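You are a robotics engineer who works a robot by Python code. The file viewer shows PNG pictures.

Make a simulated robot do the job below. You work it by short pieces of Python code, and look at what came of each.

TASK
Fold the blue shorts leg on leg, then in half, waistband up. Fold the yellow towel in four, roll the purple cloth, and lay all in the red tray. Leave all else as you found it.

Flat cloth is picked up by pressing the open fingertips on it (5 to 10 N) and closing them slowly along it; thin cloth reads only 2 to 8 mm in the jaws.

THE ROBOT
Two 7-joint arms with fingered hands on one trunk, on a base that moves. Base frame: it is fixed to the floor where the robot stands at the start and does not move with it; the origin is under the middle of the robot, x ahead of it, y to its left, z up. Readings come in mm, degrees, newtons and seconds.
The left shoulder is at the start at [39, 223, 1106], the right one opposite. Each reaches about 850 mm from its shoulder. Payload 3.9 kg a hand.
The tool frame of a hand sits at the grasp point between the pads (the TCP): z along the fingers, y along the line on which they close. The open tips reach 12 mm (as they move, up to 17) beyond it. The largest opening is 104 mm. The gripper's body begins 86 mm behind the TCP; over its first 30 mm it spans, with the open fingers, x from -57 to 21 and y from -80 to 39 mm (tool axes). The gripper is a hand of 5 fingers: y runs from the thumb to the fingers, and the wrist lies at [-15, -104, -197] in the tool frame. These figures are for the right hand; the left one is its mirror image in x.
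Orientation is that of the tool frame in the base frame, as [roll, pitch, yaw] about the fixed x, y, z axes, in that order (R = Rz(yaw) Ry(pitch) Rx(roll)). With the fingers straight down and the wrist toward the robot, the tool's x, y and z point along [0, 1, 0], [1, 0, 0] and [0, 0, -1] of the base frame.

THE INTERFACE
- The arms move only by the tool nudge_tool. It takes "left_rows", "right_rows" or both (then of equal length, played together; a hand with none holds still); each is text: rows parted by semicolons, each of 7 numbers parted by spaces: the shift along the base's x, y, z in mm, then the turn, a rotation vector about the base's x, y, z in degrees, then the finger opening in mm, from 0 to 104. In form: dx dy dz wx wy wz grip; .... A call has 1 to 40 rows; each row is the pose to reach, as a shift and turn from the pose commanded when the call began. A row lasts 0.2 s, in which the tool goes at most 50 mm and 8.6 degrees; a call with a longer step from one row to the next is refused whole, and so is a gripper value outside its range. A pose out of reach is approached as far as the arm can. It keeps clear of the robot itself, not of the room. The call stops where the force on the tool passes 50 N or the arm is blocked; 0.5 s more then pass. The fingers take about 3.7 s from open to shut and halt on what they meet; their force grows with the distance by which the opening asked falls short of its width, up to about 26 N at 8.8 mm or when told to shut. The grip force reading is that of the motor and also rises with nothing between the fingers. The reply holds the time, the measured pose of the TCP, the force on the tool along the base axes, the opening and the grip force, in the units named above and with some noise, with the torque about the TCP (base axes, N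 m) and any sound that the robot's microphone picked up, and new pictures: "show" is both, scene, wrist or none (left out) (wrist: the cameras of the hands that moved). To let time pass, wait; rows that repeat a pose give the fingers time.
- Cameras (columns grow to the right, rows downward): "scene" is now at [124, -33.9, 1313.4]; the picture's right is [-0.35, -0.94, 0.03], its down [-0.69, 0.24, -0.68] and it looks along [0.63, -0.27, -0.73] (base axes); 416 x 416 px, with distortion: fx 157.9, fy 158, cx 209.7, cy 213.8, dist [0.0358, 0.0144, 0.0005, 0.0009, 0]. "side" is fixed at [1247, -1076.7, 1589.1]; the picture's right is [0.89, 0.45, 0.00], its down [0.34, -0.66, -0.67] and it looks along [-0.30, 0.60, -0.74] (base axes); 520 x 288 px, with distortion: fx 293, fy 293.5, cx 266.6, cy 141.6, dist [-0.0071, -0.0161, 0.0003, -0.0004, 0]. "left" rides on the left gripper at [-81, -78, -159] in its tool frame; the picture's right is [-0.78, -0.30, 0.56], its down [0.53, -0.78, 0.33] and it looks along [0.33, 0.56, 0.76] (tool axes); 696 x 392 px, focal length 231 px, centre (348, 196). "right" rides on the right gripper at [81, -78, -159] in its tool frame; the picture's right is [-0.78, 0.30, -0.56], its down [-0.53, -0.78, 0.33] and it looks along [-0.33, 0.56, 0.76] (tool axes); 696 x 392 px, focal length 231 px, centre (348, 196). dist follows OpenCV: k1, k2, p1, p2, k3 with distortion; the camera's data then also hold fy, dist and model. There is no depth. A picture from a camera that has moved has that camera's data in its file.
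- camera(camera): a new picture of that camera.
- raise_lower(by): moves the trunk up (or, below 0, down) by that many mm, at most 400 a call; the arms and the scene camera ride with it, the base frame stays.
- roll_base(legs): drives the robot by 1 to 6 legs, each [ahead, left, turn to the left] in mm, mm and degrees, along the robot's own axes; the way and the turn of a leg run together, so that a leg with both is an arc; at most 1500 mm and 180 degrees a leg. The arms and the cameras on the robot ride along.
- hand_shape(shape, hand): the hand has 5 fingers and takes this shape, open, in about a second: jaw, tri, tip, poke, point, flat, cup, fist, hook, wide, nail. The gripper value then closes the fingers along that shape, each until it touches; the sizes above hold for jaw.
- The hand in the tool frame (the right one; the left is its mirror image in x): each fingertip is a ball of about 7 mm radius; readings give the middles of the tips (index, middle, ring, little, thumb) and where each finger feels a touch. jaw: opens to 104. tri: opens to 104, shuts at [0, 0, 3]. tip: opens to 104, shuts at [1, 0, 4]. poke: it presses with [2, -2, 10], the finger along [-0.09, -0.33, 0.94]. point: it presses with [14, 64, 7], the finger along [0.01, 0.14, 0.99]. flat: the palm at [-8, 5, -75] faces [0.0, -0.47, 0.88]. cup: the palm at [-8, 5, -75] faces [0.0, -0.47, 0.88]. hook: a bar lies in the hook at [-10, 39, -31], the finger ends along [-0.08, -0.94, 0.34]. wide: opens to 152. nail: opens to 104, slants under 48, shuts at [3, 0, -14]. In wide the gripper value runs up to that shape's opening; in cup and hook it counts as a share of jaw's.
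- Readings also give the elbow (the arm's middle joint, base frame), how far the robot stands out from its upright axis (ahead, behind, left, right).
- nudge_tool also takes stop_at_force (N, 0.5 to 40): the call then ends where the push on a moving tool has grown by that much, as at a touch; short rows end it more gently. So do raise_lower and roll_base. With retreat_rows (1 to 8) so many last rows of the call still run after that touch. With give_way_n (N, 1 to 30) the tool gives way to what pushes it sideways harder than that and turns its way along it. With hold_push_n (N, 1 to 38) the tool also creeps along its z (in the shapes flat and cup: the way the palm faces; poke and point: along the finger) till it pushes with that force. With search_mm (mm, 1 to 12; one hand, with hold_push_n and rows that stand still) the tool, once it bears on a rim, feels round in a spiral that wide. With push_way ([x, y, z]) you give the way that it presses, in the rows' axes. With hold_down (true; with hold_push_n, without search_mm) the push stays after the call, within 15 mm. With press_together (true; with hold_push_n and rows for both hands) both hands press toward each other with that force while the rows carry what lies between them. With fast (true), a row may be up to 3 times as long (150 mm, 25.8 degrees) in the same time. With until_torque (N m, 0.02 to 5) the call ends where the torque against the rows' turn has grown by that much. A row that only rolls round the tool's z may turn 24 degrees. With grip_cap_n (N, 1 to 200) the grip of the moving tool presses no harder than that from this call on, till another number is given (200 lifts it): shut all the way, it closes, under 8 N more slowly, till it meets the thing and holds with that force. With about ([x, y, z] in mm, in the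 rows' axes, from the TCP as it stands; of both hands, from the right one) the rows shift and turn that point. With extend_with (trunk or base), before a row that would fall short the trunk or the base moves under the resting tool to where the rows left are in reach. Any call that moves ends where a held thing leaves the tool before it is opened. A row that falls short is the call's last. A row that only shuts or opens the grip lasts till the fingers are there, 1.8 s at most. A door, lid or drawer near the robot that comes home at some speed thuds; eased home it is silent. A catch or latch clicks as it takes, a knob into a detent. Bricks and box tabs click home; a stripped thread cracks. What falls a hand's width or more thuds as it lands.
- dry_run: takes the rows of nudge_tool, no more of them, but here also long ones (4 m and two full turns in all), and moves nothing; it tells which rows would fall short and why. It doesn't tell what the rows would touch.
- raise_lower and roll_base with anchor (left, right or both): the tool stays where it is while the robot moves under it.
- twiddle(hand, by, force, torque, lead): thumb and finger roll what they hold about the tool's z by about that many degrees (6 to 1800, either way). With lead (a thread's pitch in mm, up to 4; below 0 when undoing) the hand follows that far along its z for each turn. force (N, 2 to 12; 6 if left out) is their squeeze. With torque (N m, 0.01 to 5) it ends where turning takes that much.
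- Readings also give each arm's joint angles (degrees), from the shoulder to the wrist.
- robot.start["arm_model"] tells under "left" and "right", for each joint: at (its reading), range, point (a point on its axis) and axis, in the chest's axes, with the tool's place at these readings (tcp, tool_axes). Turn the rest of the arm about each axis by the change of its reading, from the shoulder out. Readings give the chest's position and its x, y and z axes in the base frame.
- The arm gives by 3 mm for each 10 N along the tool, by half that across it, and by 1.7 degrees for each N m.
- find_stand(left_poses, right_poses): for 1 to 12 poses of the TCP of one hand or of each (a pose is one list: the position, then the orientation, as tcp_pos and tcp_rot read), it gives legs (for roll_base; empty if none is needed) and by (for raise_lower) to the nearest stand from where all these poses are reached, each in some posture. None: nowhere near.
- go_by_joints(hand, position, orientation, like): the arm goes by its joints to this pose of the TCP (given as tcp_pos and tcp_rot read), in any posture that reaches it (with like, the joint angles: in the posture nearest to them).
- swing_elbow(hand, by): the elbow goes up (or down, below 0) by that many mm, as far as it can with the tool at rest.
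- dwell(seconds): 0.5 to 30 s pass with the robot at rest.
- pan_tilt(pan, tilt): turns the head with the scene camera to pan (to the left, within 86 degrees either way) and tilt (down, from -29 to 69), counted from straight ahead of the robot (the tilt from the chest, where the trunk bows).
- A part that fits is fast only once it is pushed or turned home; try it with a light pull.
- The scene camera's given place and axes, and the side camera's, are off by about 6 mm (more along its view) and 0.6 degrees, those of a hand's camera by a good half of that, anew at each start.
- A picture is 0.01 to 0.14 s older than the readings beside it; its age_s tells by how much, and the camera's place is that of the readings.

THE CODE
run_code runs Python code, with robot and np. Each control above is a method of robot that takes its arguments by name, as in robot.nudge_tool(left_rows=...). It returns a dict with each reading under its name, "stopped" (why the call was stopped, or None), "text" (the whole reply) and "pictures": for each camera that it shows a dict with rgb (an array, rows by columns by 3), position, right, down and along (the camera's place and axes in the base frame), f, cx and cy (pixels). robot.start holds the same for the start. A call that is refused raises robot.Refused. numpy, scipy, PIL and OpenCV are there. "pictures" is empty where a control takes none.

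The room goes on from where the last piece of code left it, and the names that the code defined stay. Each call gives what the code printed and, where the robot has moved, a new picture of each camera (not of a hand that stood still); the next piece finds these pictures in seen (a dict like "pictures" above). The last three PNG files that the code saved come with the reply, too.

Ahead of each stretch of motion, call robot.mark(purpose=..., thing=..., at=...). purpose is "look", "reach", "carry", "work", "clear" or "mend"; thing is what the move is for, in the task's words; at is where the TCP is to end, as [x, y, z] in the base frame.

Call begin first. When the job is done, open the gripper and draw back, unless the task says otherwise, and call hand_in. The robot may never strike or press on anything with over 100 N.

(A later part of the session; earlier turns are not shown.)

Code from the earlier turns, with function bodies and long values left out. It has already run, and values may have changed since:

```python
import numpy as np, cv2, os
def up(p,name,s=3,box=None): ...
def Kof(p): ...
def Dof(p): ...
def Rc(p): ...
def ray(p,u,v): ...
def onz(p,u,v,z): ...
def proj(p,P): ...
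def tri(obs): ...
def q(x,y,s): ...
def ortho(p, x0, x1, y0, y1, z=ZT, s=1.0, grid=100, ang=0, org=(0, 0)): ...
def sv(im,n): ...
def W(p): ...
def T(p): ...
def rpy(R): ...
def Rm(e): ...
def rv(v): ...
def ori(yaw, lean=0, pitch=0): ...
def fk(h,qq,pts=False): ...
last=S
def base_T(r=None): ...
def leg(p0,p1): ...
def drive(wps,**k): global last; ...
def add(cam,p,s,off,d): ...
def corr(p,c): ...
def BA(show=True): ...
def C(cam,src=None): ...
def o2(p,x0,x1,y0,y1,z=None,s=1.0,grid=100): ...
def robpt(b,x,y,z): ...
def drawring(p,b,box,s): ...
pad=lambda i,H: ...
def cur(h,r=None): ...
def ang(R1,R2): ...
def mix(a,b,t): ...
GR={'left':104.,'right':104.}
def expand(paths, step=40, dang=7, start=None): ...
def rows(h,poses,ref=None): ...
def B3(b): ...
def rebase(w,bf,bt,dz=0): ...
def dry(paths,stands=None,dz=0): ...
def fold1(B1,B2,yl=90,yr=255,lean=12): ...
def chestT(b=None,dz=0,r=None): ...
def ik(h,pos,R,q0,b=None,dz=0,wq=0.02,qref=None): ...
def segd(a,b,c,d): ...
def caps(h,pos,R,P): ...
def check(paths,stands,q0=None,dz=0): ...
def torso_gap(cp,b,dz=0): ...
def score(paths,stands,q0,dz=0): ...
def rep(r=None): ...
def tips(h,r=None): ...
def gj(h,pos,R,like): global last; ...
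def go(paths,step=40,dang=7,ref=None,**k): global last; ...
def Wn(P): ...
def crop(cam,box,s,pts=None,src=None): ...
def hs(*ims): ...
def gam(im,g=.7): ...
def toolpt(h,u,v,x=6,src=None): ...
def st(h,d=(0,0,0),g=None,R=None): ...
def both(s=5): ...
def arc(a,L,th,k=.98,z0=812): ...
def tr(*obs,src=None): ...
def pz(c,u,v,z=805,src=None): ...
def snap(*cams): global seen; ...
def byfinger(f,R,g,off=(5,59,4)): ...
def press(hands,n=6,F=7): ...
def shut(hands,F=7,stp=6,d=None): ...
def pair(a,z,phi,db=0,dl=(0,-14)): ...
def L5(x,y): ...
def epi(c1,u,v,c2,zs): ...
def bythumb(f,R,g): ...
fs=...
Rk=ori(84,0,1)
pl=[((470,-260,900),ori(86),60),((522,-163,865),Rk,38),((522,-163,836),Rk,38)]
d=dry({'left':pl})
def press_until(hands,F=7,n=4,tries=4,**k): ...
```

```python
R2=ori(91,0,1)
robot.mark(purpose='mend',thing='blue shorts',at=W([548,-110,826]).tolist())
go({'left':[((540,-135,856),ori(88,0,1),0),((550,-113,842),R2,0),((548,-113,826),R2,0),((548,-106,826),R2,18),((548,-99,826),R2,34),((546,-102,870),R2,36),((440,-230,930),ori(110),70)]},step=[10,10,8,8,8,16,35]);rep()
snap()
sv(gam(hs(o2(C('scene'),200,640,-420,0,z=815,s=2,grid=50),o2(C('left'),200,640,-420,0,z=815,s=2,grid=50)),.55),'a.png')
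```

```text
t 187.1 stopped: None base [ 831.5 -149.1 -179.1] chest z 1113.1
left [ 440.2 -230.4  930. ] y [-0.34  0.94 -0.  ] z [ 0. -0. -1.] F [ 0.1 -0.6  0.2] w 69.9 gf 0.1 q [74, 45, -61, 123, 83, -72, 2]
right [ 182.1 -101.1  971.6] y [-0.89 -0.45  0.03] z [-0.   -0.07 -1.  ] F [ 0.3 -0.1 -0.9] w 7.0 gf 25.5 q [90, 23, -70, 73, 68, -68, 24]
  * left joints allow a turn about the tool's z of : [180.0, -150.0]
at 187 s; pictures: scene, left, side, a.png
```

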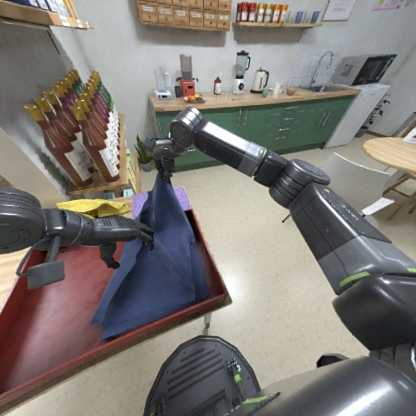

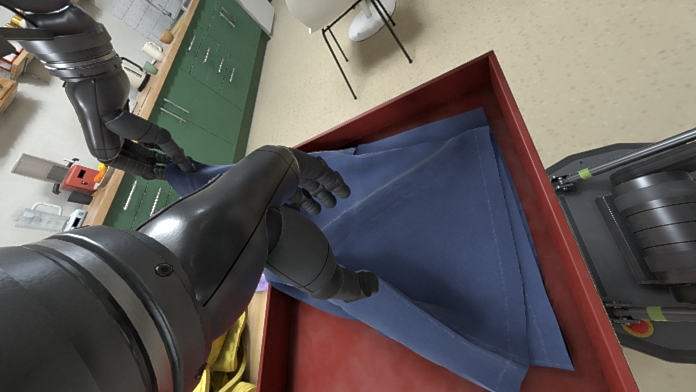

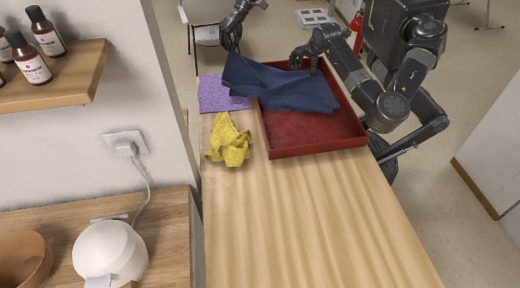

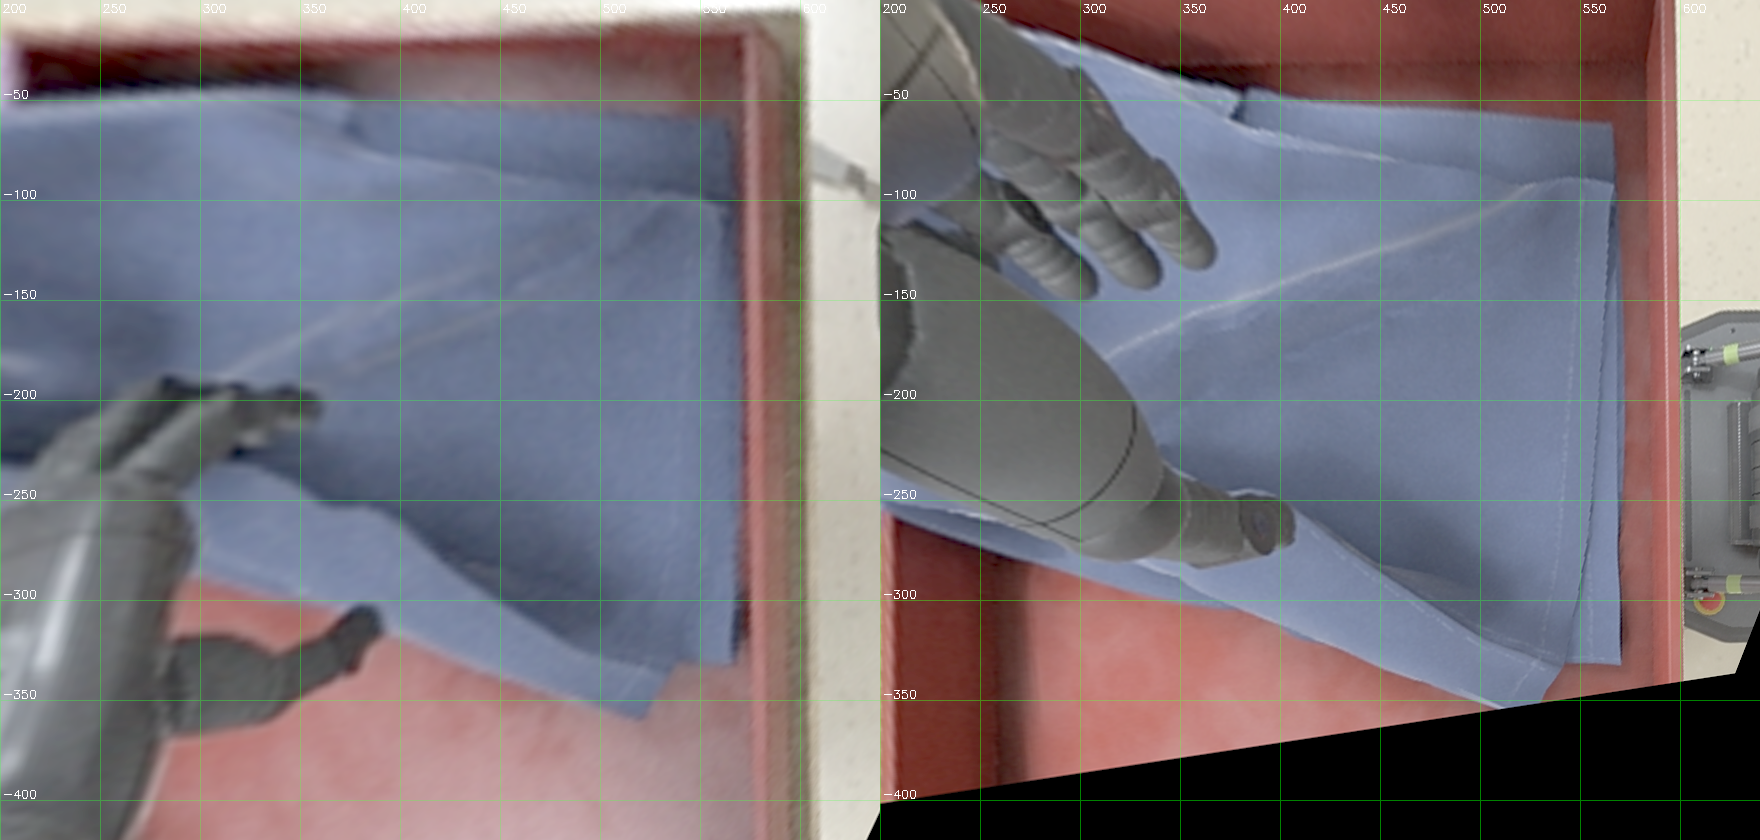

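```python
def marks(cam,box,s,P,src=None):
    im=crop(cam,box,s,src=src)
    for i,u in enumerate((proj(C(cam,src),Wn(P))-box[:2]+.5)*s):
        cv2.circle(im,(int(u[0]),int(u[1])),3,(255,60,0),-1);cv2.putText(im,str(i),(int(u[0])+4,int(u[1])-4),0,.5,(255,255,0),1)
    return im
PP=[(245,b_,866) for b_ in(-180,-200,-220,-240,-260,-280)]
sv(gam(hs(marks('right',(60,150,360,330),4,PP),marks('side',(215,45,285,120),9,PP)),.5),'a.png')
```

```text
at 187 s; pictures: a.png
```

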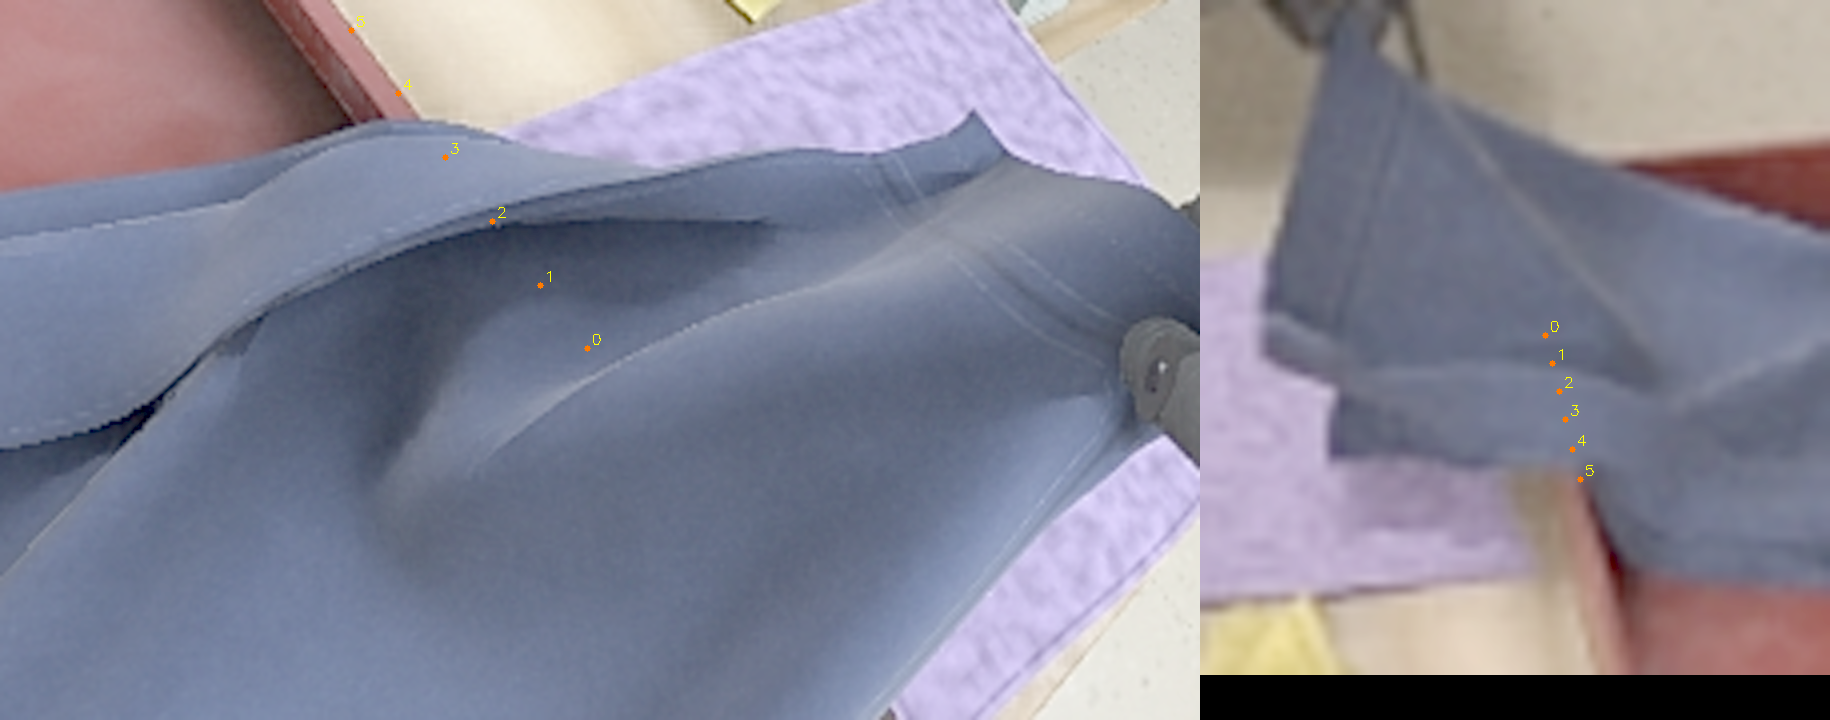

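```python
Rk=ori(102,0,5)
fs=[(290,-200,935),(236,-196,915),(236,-197,872),(236,-250,870),(238,-292,871),(285,-290,850),(340,-304,830),(420,-335,828),(485,-372,830),(480,-385,880),(400,-300,935)]
pl=[byfinger(f,Rk,104) for f in fs]
print(score({'left':pl,'right':[st('right')]*len(pl)},[base_T()]*len(pl),{h:last[h+'_joint angles'] for h in GR}));d=dry({'left':pl});print(d)
if 'every row' in d:
    robot.mark(purpose='mend',thing='blue shorts',at=W(pl[-3][0]).tolist())
    go({'left':pl[:2]},step=30)
    go({'left':pl[2:]},step=[14,13,14,16,16,18,18,26,40]);rep()
    snap()
    sv(gam(hs(o2(C('scene'),200,640,-420,0,z=815,s=2,grid=50),o2(C('left'),200,640,-420,0,z=815,s=2,grid=50)),.55),'a.png')
    sv(gam(hs(crop('right',(0,120,360,330),3),crop('side',(215,45,355,130),6)),.5),'b.png')
```

```text
{'err': 0, 'gap': 103, 'torso': 206, 'marg': 19}
every row is in reach
t 197.0 stopped: None base [ 831.5 -149.1 -179.1] chest z 1112.6
left [ 416.8 -356.5  944.4] y [-0.21  0.97 -0.09] z [ 0.02 -0.09 -1.  ] F [ 0.4 -1.   0.2] w 97.3 gf 0.0 q [73, 58, -54, 113, 100, -82, -27]
right [ 182.  -101.3  971.5] y [-0.89 -0.45  0.03] z [-0.   -0.07 -1.  ] F [-0.   0.1 -1. ] w 7.0 gf 25.8 q [90, 23, -70, 73, 68, -68, 24]
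  * left joints allow a turn about the tool's z of : [160.0, -200.0]
at 197 s; pictures: scene, left, side, a.png, b.png
```

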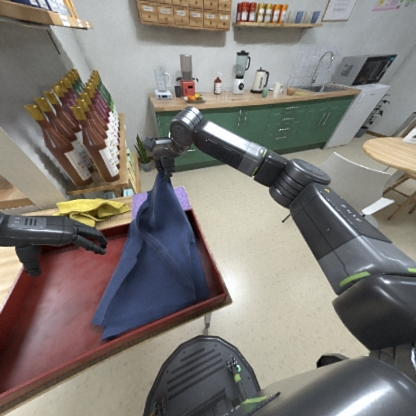

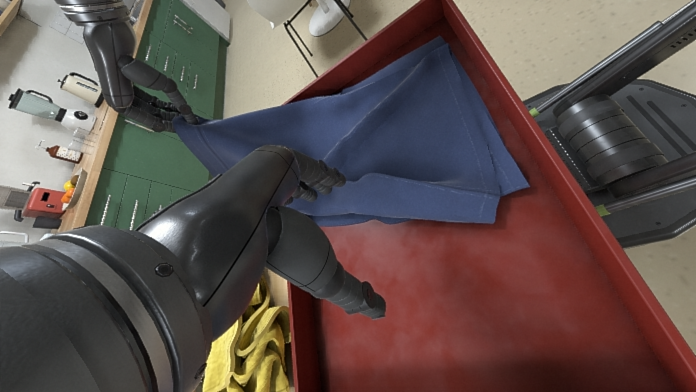

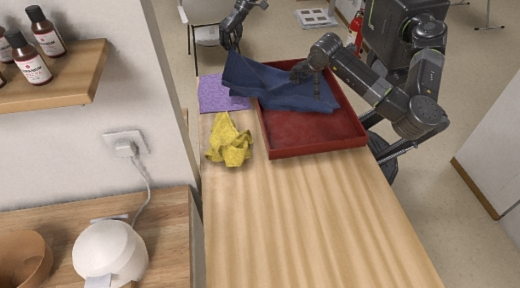

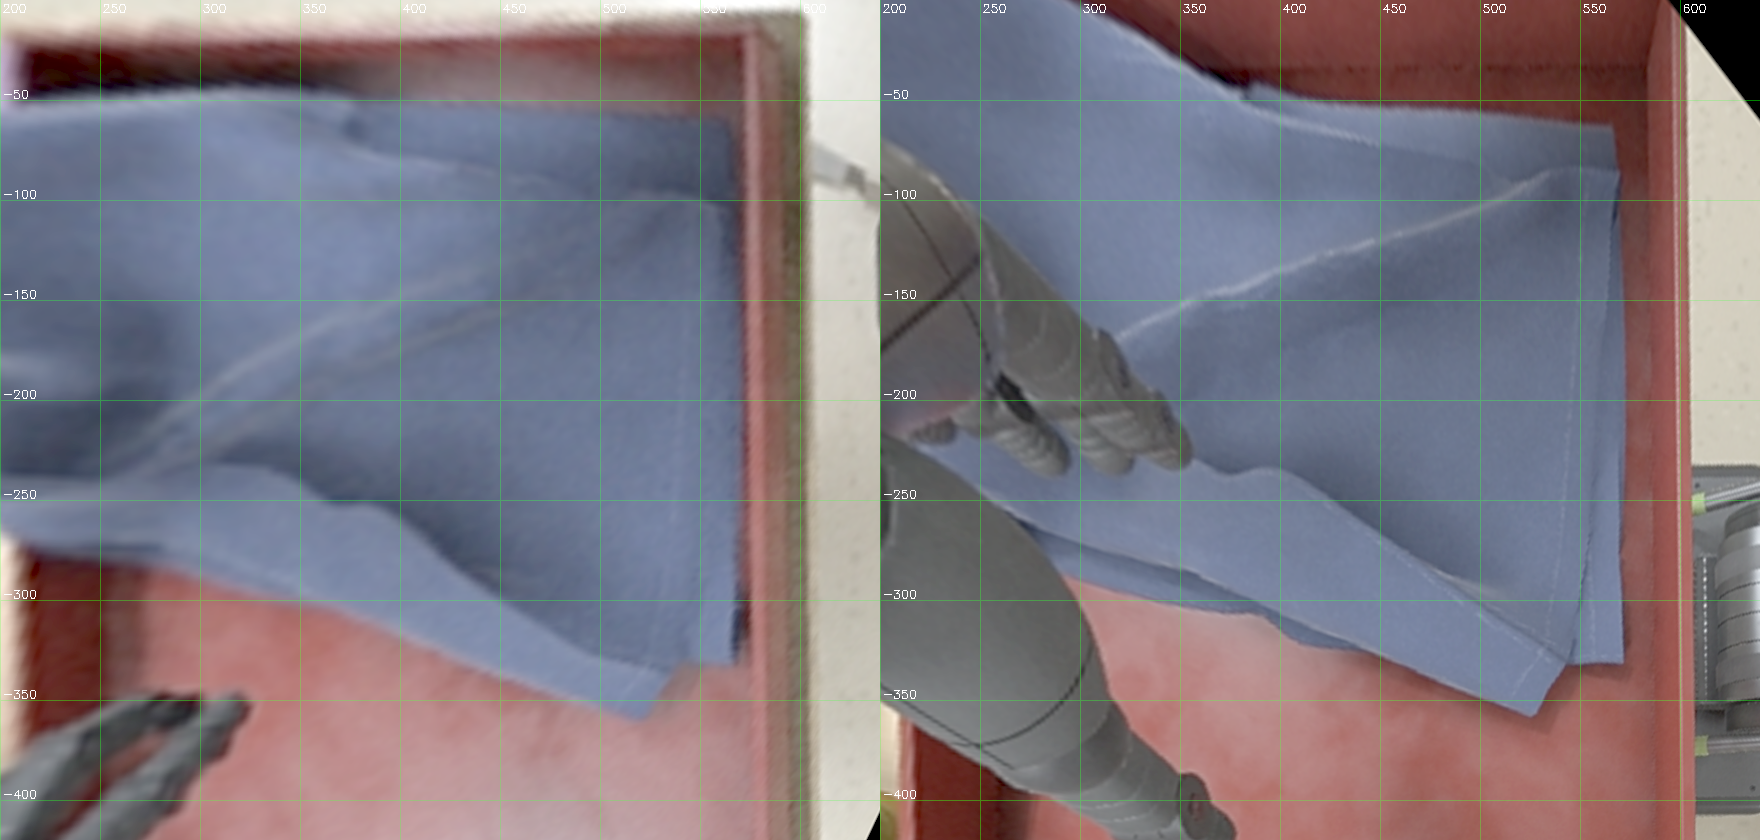

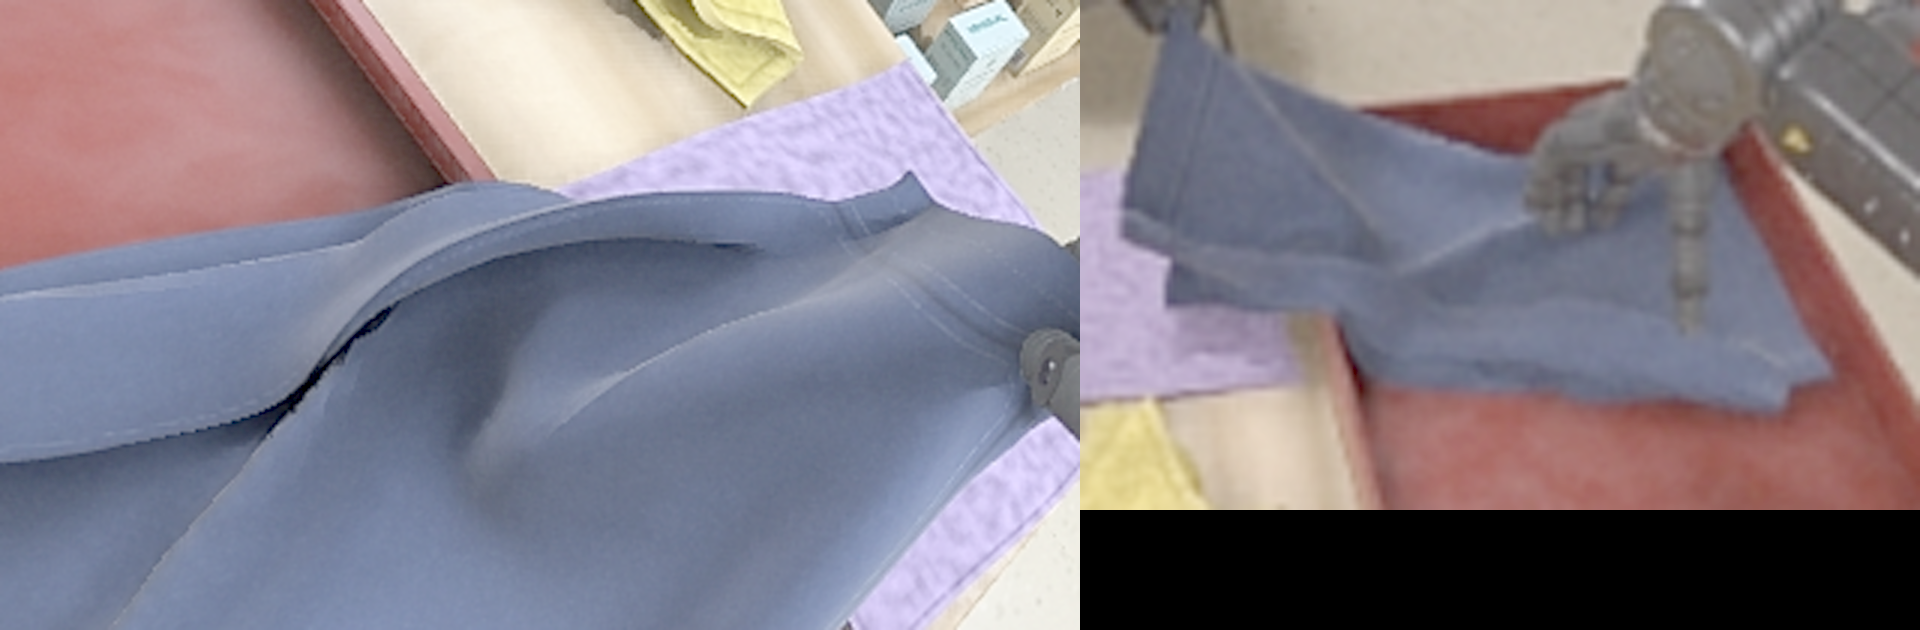

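```python
Rt=ori(100,0,-12)
pl=[bythumb((500,-360,890),Rt,104),bythumb((513,-343,850),Rt,104),bythumb((513,-343,820),Rt,104)]
d=dry({'left':pl});print(d)
if 'every row' in d:
    robot.mark(purpose='mend',thing='blue shorts',at=W(pl[-1][0]).tolist())
    go({'left':pl},step=[28,20,10])
    if press_until(['left'],4,push_way=[0,0,-1]):
        go({'left':[st('left',(36,2,0))]},step=7,hold_push_n=4,push_way=[0,0,-1]);print(tips('left')[4])
    p,R=cur('left')
    go({'left':[(p+[0,0,30],R,104),((420,-285,915),ori(92,0,3),104)]},step=28);rep()
    snap()
    sv(gam(hs(o2(C('scene'),200,640,-420,0,z=815,s=2,grid=50),o2(C('left'),200,640,-420,0,z=815,s=2,grid=50)),.55),'a.png')
    sv(gam(hs(crop('right',(0,120,360,330),3),crop('side',(215,45,355,130),6)),.5),'b.png')
```

```text
every row is in reach
pressed [4.2] [[503.2, -287.1, 828.8]] [94.7]
[ 547.9 -336.8  814.9]
t 207.5 stopped: None base [ 831.5 -149.1 -179.1] chest z 1112.6
left [ 419.8 -285.   914.3] y [-0.04  1.   -0.05] z [ 0.01 -0.05 -1.  ] F [ 0.  -0.5  0.2] w 102.9 gf 0.0 q [70, 47, -55, 112, 96, -80, -29]
right [ 182.1 -101.   971.7] y [-0.89 -0.45  0.03] z [-0.   -0.07 -1.  ] F [ 0.4 -0.  -1.2] w 5.9 gf 26.5 q [90, 23, -70, 73, 68, -68, 24]
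  * left joints allow a turn about the tool's z of : [160.0, -200.0]
at 208 s; pictures: scene, left, side, a.png, b.png
```

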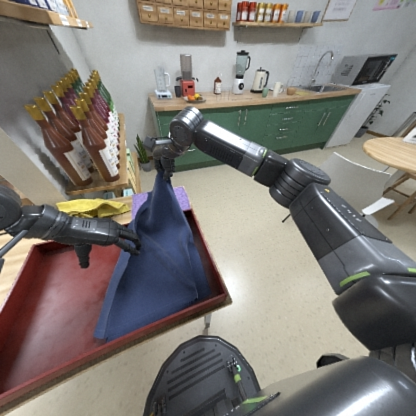

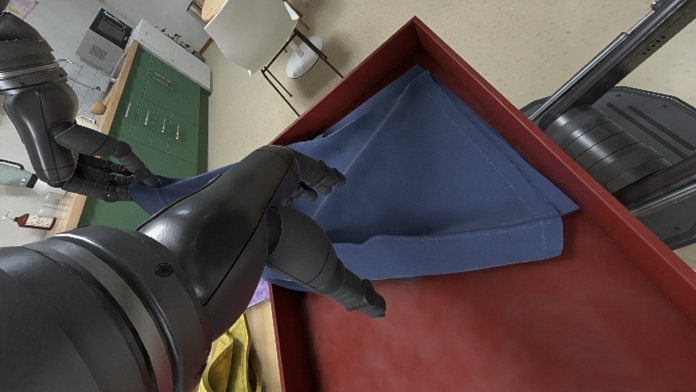

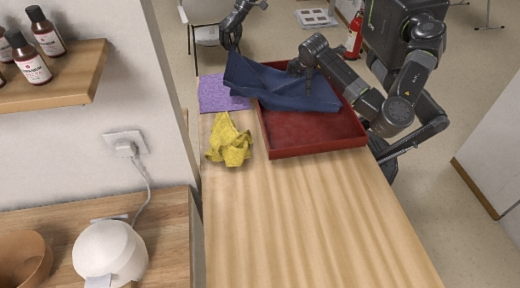

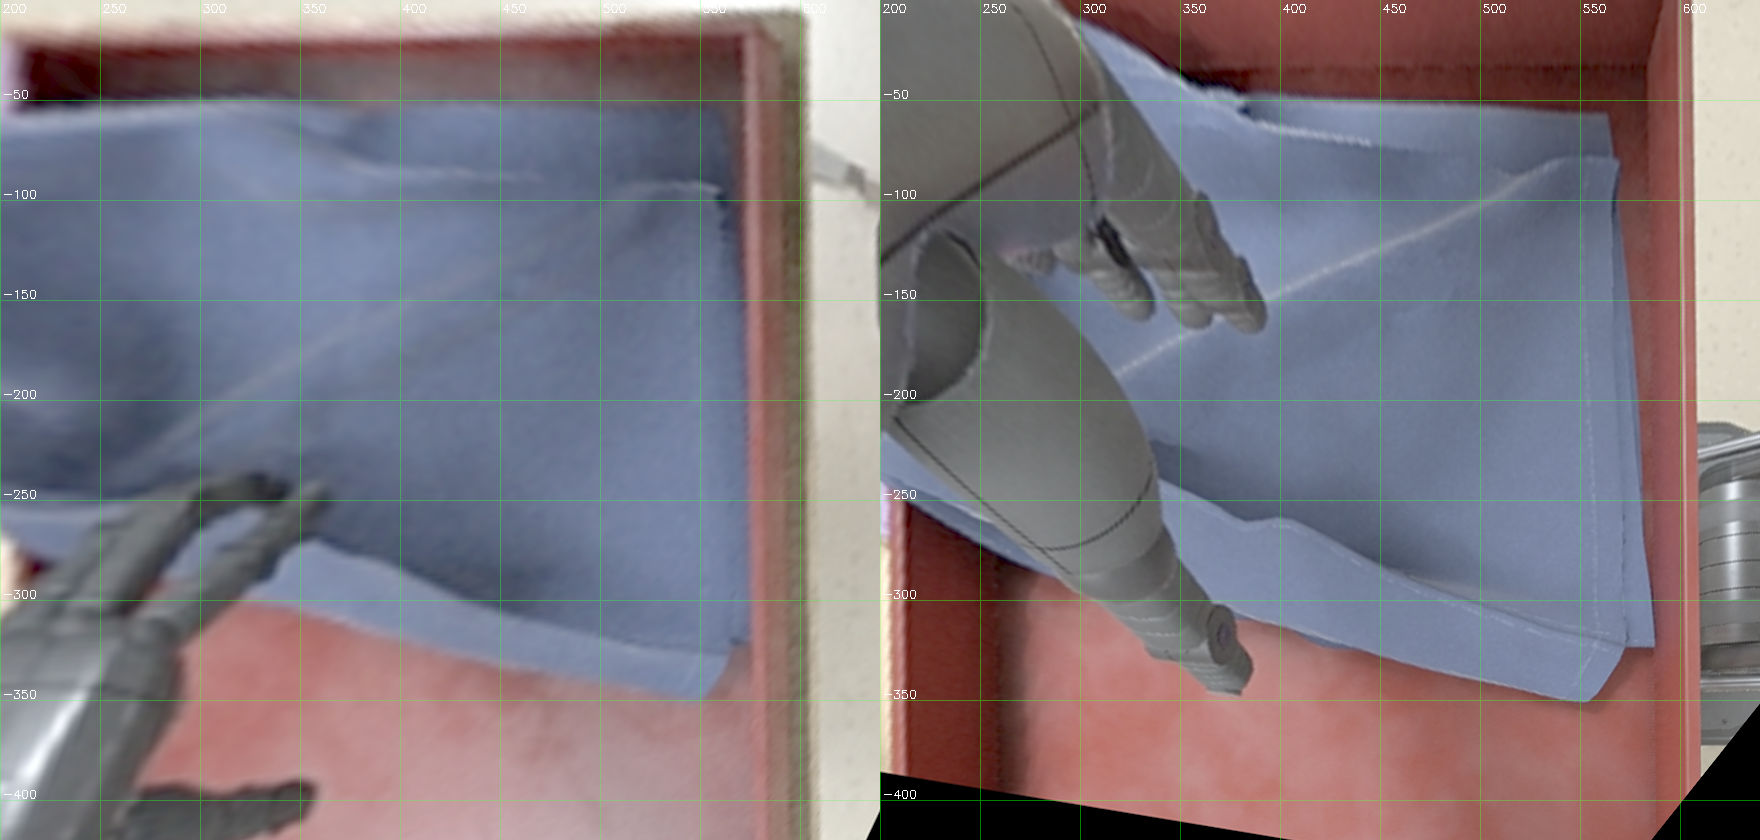

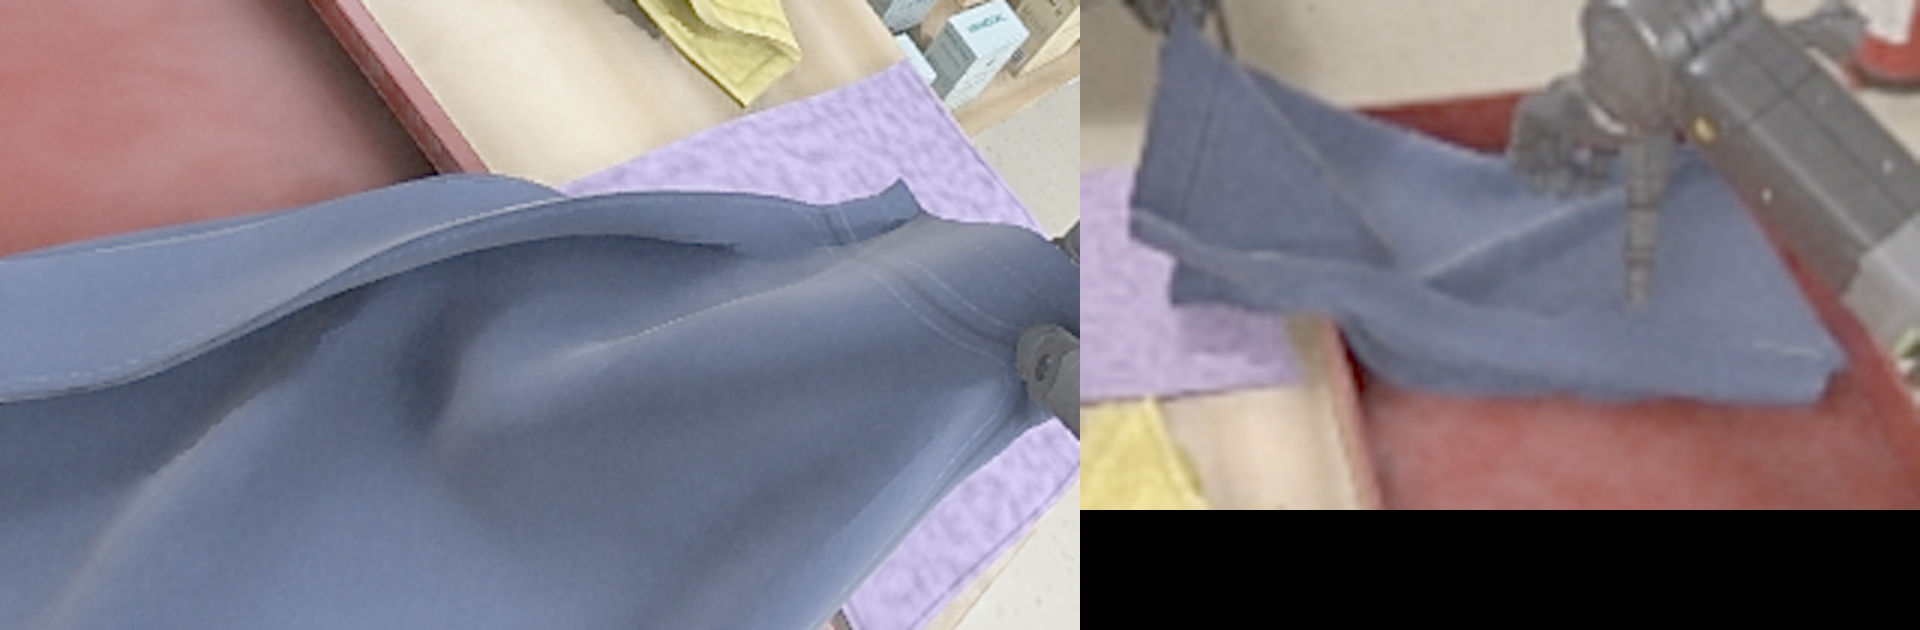

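```python
Rk=ori(88,0,5)
fs=[(385,-225,865),(385,-228,830),(380,-290,829),(376,-325,827),(373,-350,821),(370,-385,820),(365,-392,870),(300,-290,935)]
pl=[byfinger(f,Rk,104) for f in fs[:-1]]+[byfinger(fs[-1],ori(110,0,3),104)]
d=dry({'left':pl});print(d)
if 'every row' in d:
    robot.mark(purpose='mend',thing='blue shorts',at=W(pl[-3][0]).tolist())
    go({'left':pl},step=[25,14,13,12,10,10,25,35]);rep()
    snap()
    sv(gam(hs(o2(C('scene'),200,640,-420,0,z=815,s=2,grid=50),o2(C('left'),200,640,-420,0,z=815,s=2,grid=50)),.55),'a.png')
    sv(gam(hs(crop('right',(0,120,360,330),3),crop('side',(215,45,355,130),6)),.5),'b.png')
```

```text
every row is in reach
t 213.7 stopped: None base [ 831.5 -149.1 -179.1] chest z 1112.0
left [ 324.9 -343.5  941.1] y [-0.34  0.94 -0.05] z [ 0.02 -0.05 -1.  ] F [-0.1 -0.4  0.5] w 102.9 gf 0.2 q [76, 47, -56, 95, 94, -81, -28]
right [ 182.1 -101.4  971.7] y [-0.89 -0.45  0.03] z [-0.   -0.07 -1.  ] F [ 0.3 -0.1 -1.3] w 5.9 gf 25.9 q [90, 23, -70, 74, 68, -68, 24]
  * left joints allow a turn about the tool's z of : [140.0, -210.0]
at 214 s; pictures: scene, left, side, a.png, b.png
```

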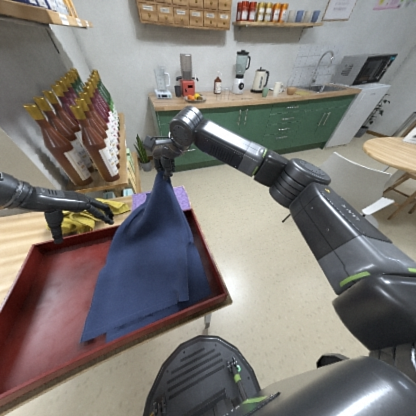

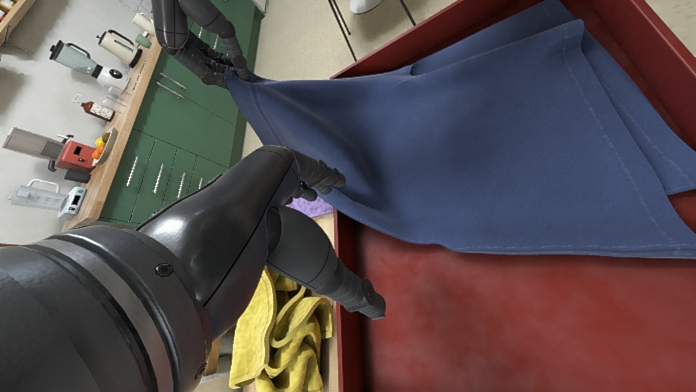

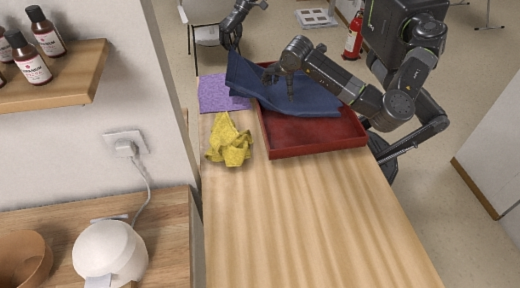

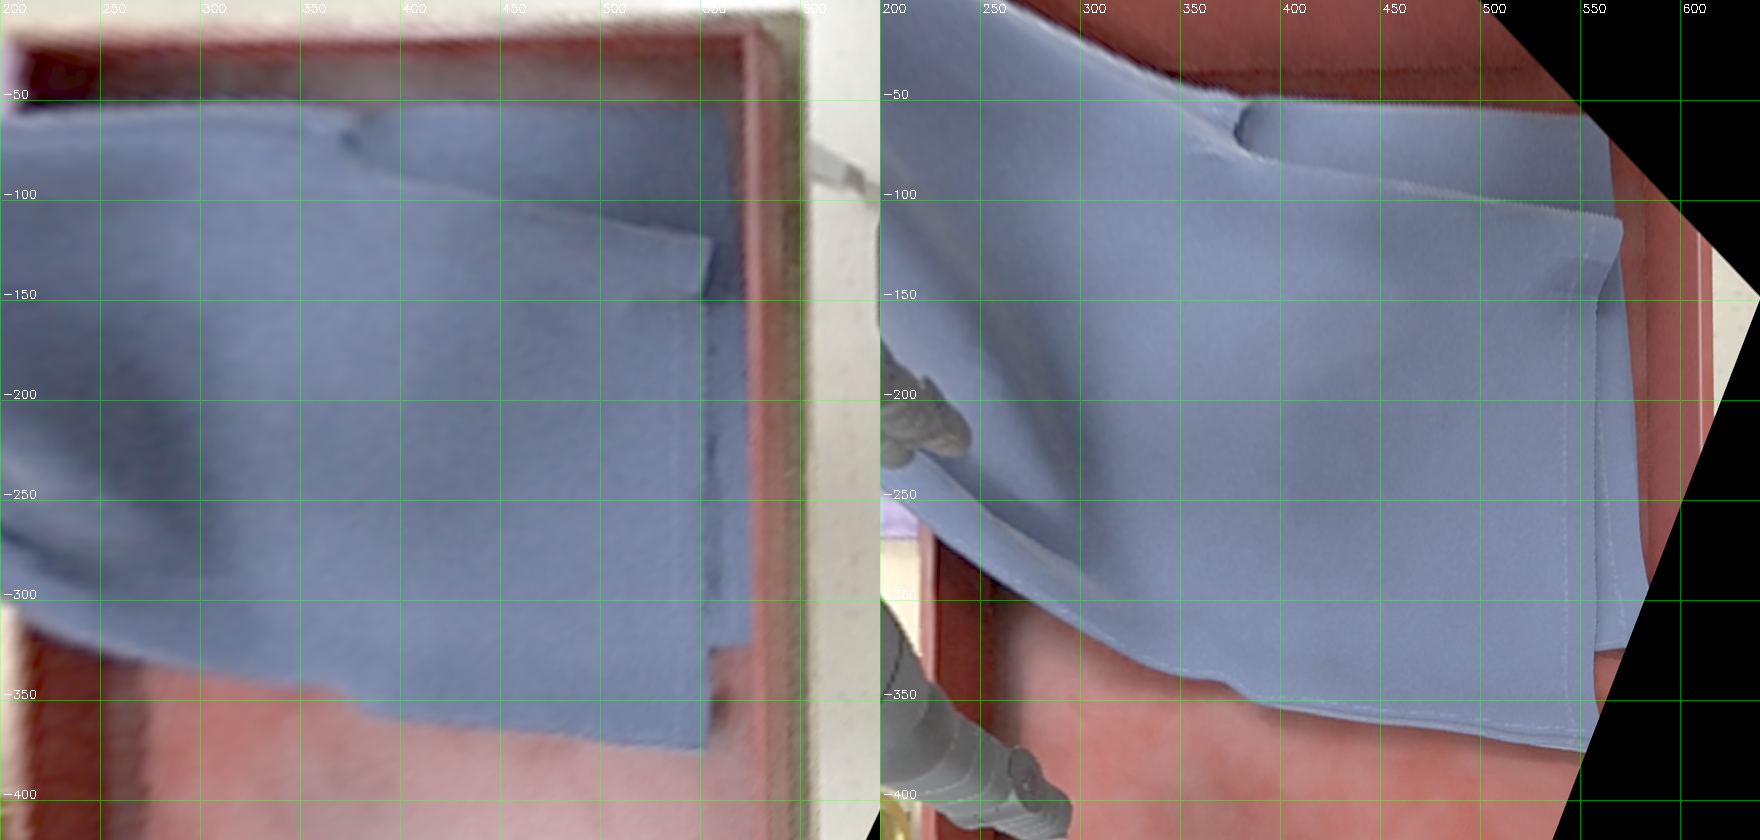

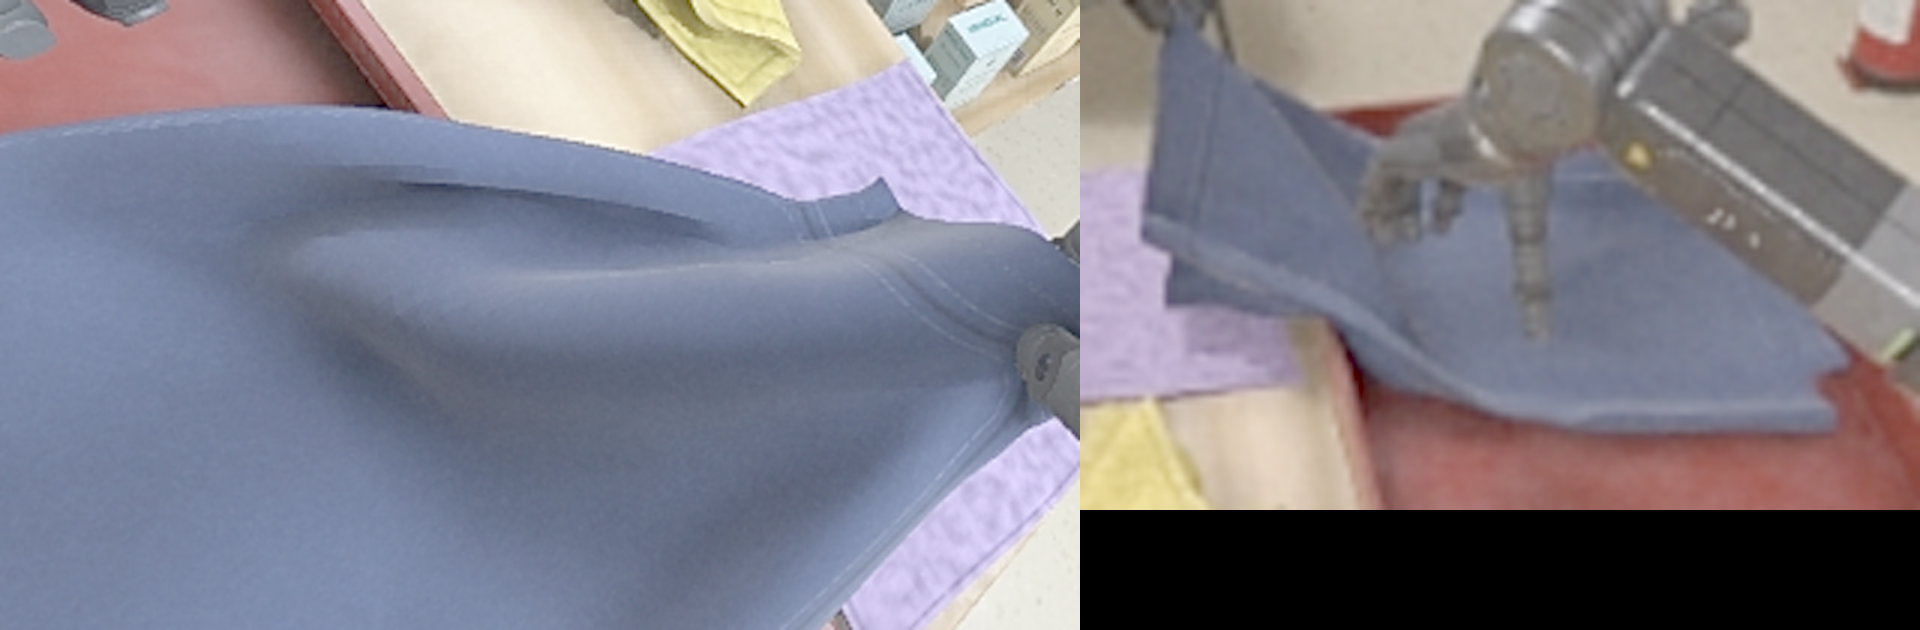

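```python
Rk=ori(86,0,1)
pl=[((450,-230,910),ori(98),60),((536,-118,858),Rk,30),((536,-118,858),Rk,30)]
robot.mark(purpose='mend',thing='blue shorts',at=W([536,-118,824]).tolist())
go({'left':pl},step=28);rep();print(tips('left'))
snap('left','scene')
sv(gam(hs(crop('left',(320,140,440,270),7),o2(C('left'),470,600,-190,-30,z=818,s=5,grid=10)),.5),'a.png')
```

```text
t 217.3 stopped: None base [ 831.5 -149.1 -179.1] chest z 1112.8
left [ 536.5 -117.7  858. ] y [ 0.07  1.   -0.01] z [-0.01 -0.01 -1.  ] F [-0.1 -0.5  0.4] w 31.1 gf 0.0 q [66, 26, -71, 126, 72, -72, -3]
right [ 182.  -100.4  971.5] y [-0.89 -0.45  0.03] z [-0.   -0.07 -1.  ] F [ 0.3 -0.1 -1. ] w 5.9 gf 25.9 q [90, 23, -70, 73, 68, -68, 24]
  * left joints allow a turn about the tool's z of : [190.0, -140.0]
[[ 543.9  -96.2  853.9]
 [ 527.6  -95.2  853.7]
 [ 509.9  -93.3  857.1]
 [ 495.1  -90.1  869.2]
 [ 534.5 -141.3  855.1]]
at 217 s; pictures: scene, left, side, a.png
```

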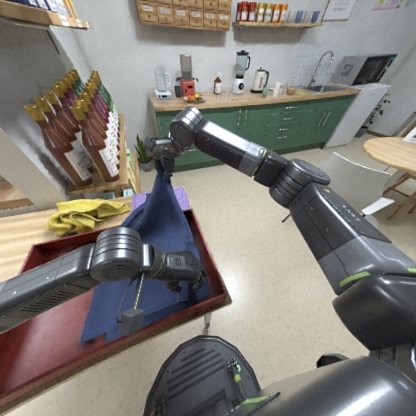

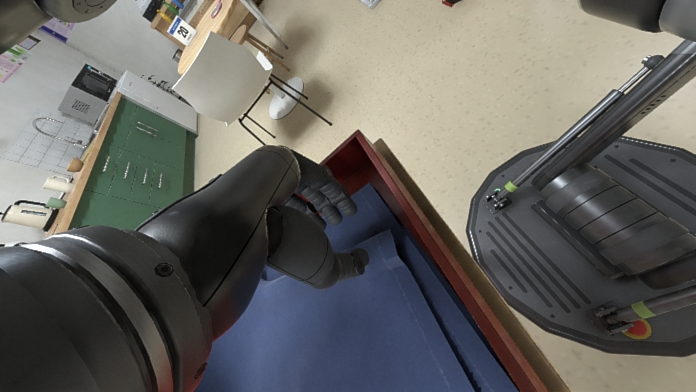

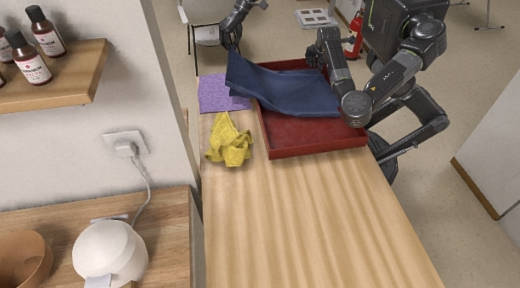

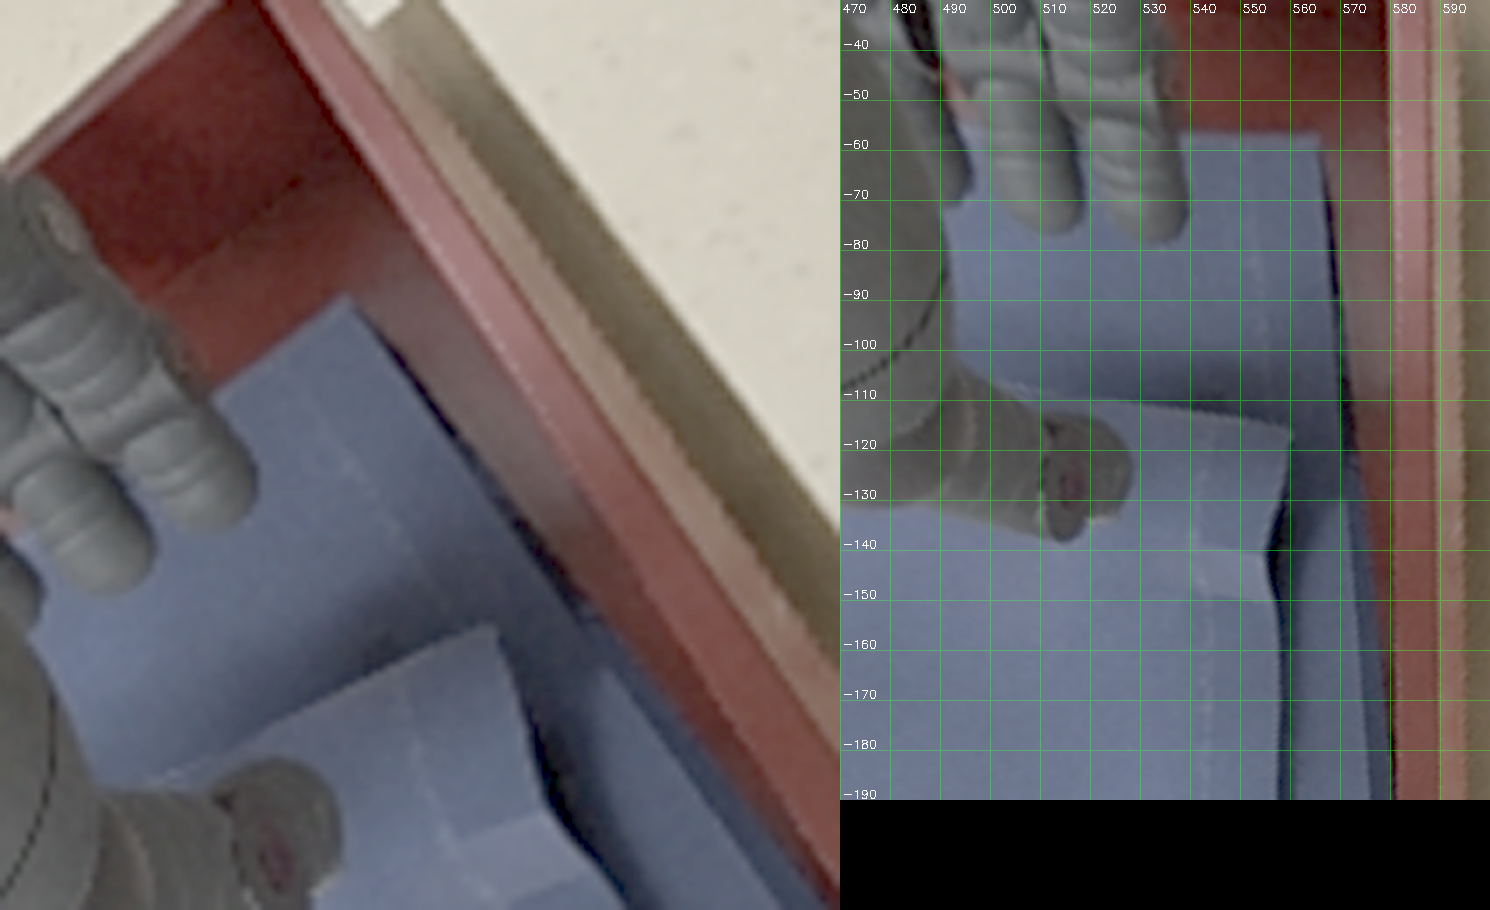

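```python
Rk=ori(84,0,4)
go({'left':[((538,-121,824.5),Rk,30)]},step=9);print(tips('left'),last['left_force'])
go({'left':[((538,-124,824.5),Rk,20),((538,-128,824.5),Rk,10),((538,-131,824.5),Rk,0),((538,-131,824.5),Rk,0),((538,-131,824.5),Rk,0)]});print(last['left_gripper_width'],last['left_grip_force'])
go({'left':[((540,-118,834),Rk,0)]},step=6);rep()
snap('left','scene')
sv(gam(hs(crop('left',(300,140,460,300),5),o2(C('scene'),200,640,-420,0,z=815,s=2,grid=50)),.5),'a.png')
```

```text
[[ 545.1 -100.6  819.6]
 [ 528.9  -99.1  819.4]
 [ 511.3  -96.3  822.5]
 [ 496.1  -91.2  836.2]
 [ 534.2 -145.2  823.5]] [0.4, -0.5, 0.3]
0.0 0.1
t 221.1 stopped: None base [ 831.5 -149.1 -179.1] chest z 1112.8
left [ 540.  -117.9  834.2] y [ 0.11  0.99 -0.06] z [-0.01 -0.06 -1.  ] F [-0.1 -1.   0.3] w 0.0 gf 26.0 q [65, 25, -74, 124, 71, -73, -6]
right [ 182.  -100.4  971.5] y [-0.89 -0.45  0.03] z [-0.   -0.07 -1.  ] F [ 0.3 -0.1 -0.8] w 5.9 gf 26.0 q [90, 23, -70, 73, 68, -68, 24]
  * left joints allow a turn about the tool's z of : [190.0, -80.0]
at 221 s; pictures: scene, left, side, a.png
```

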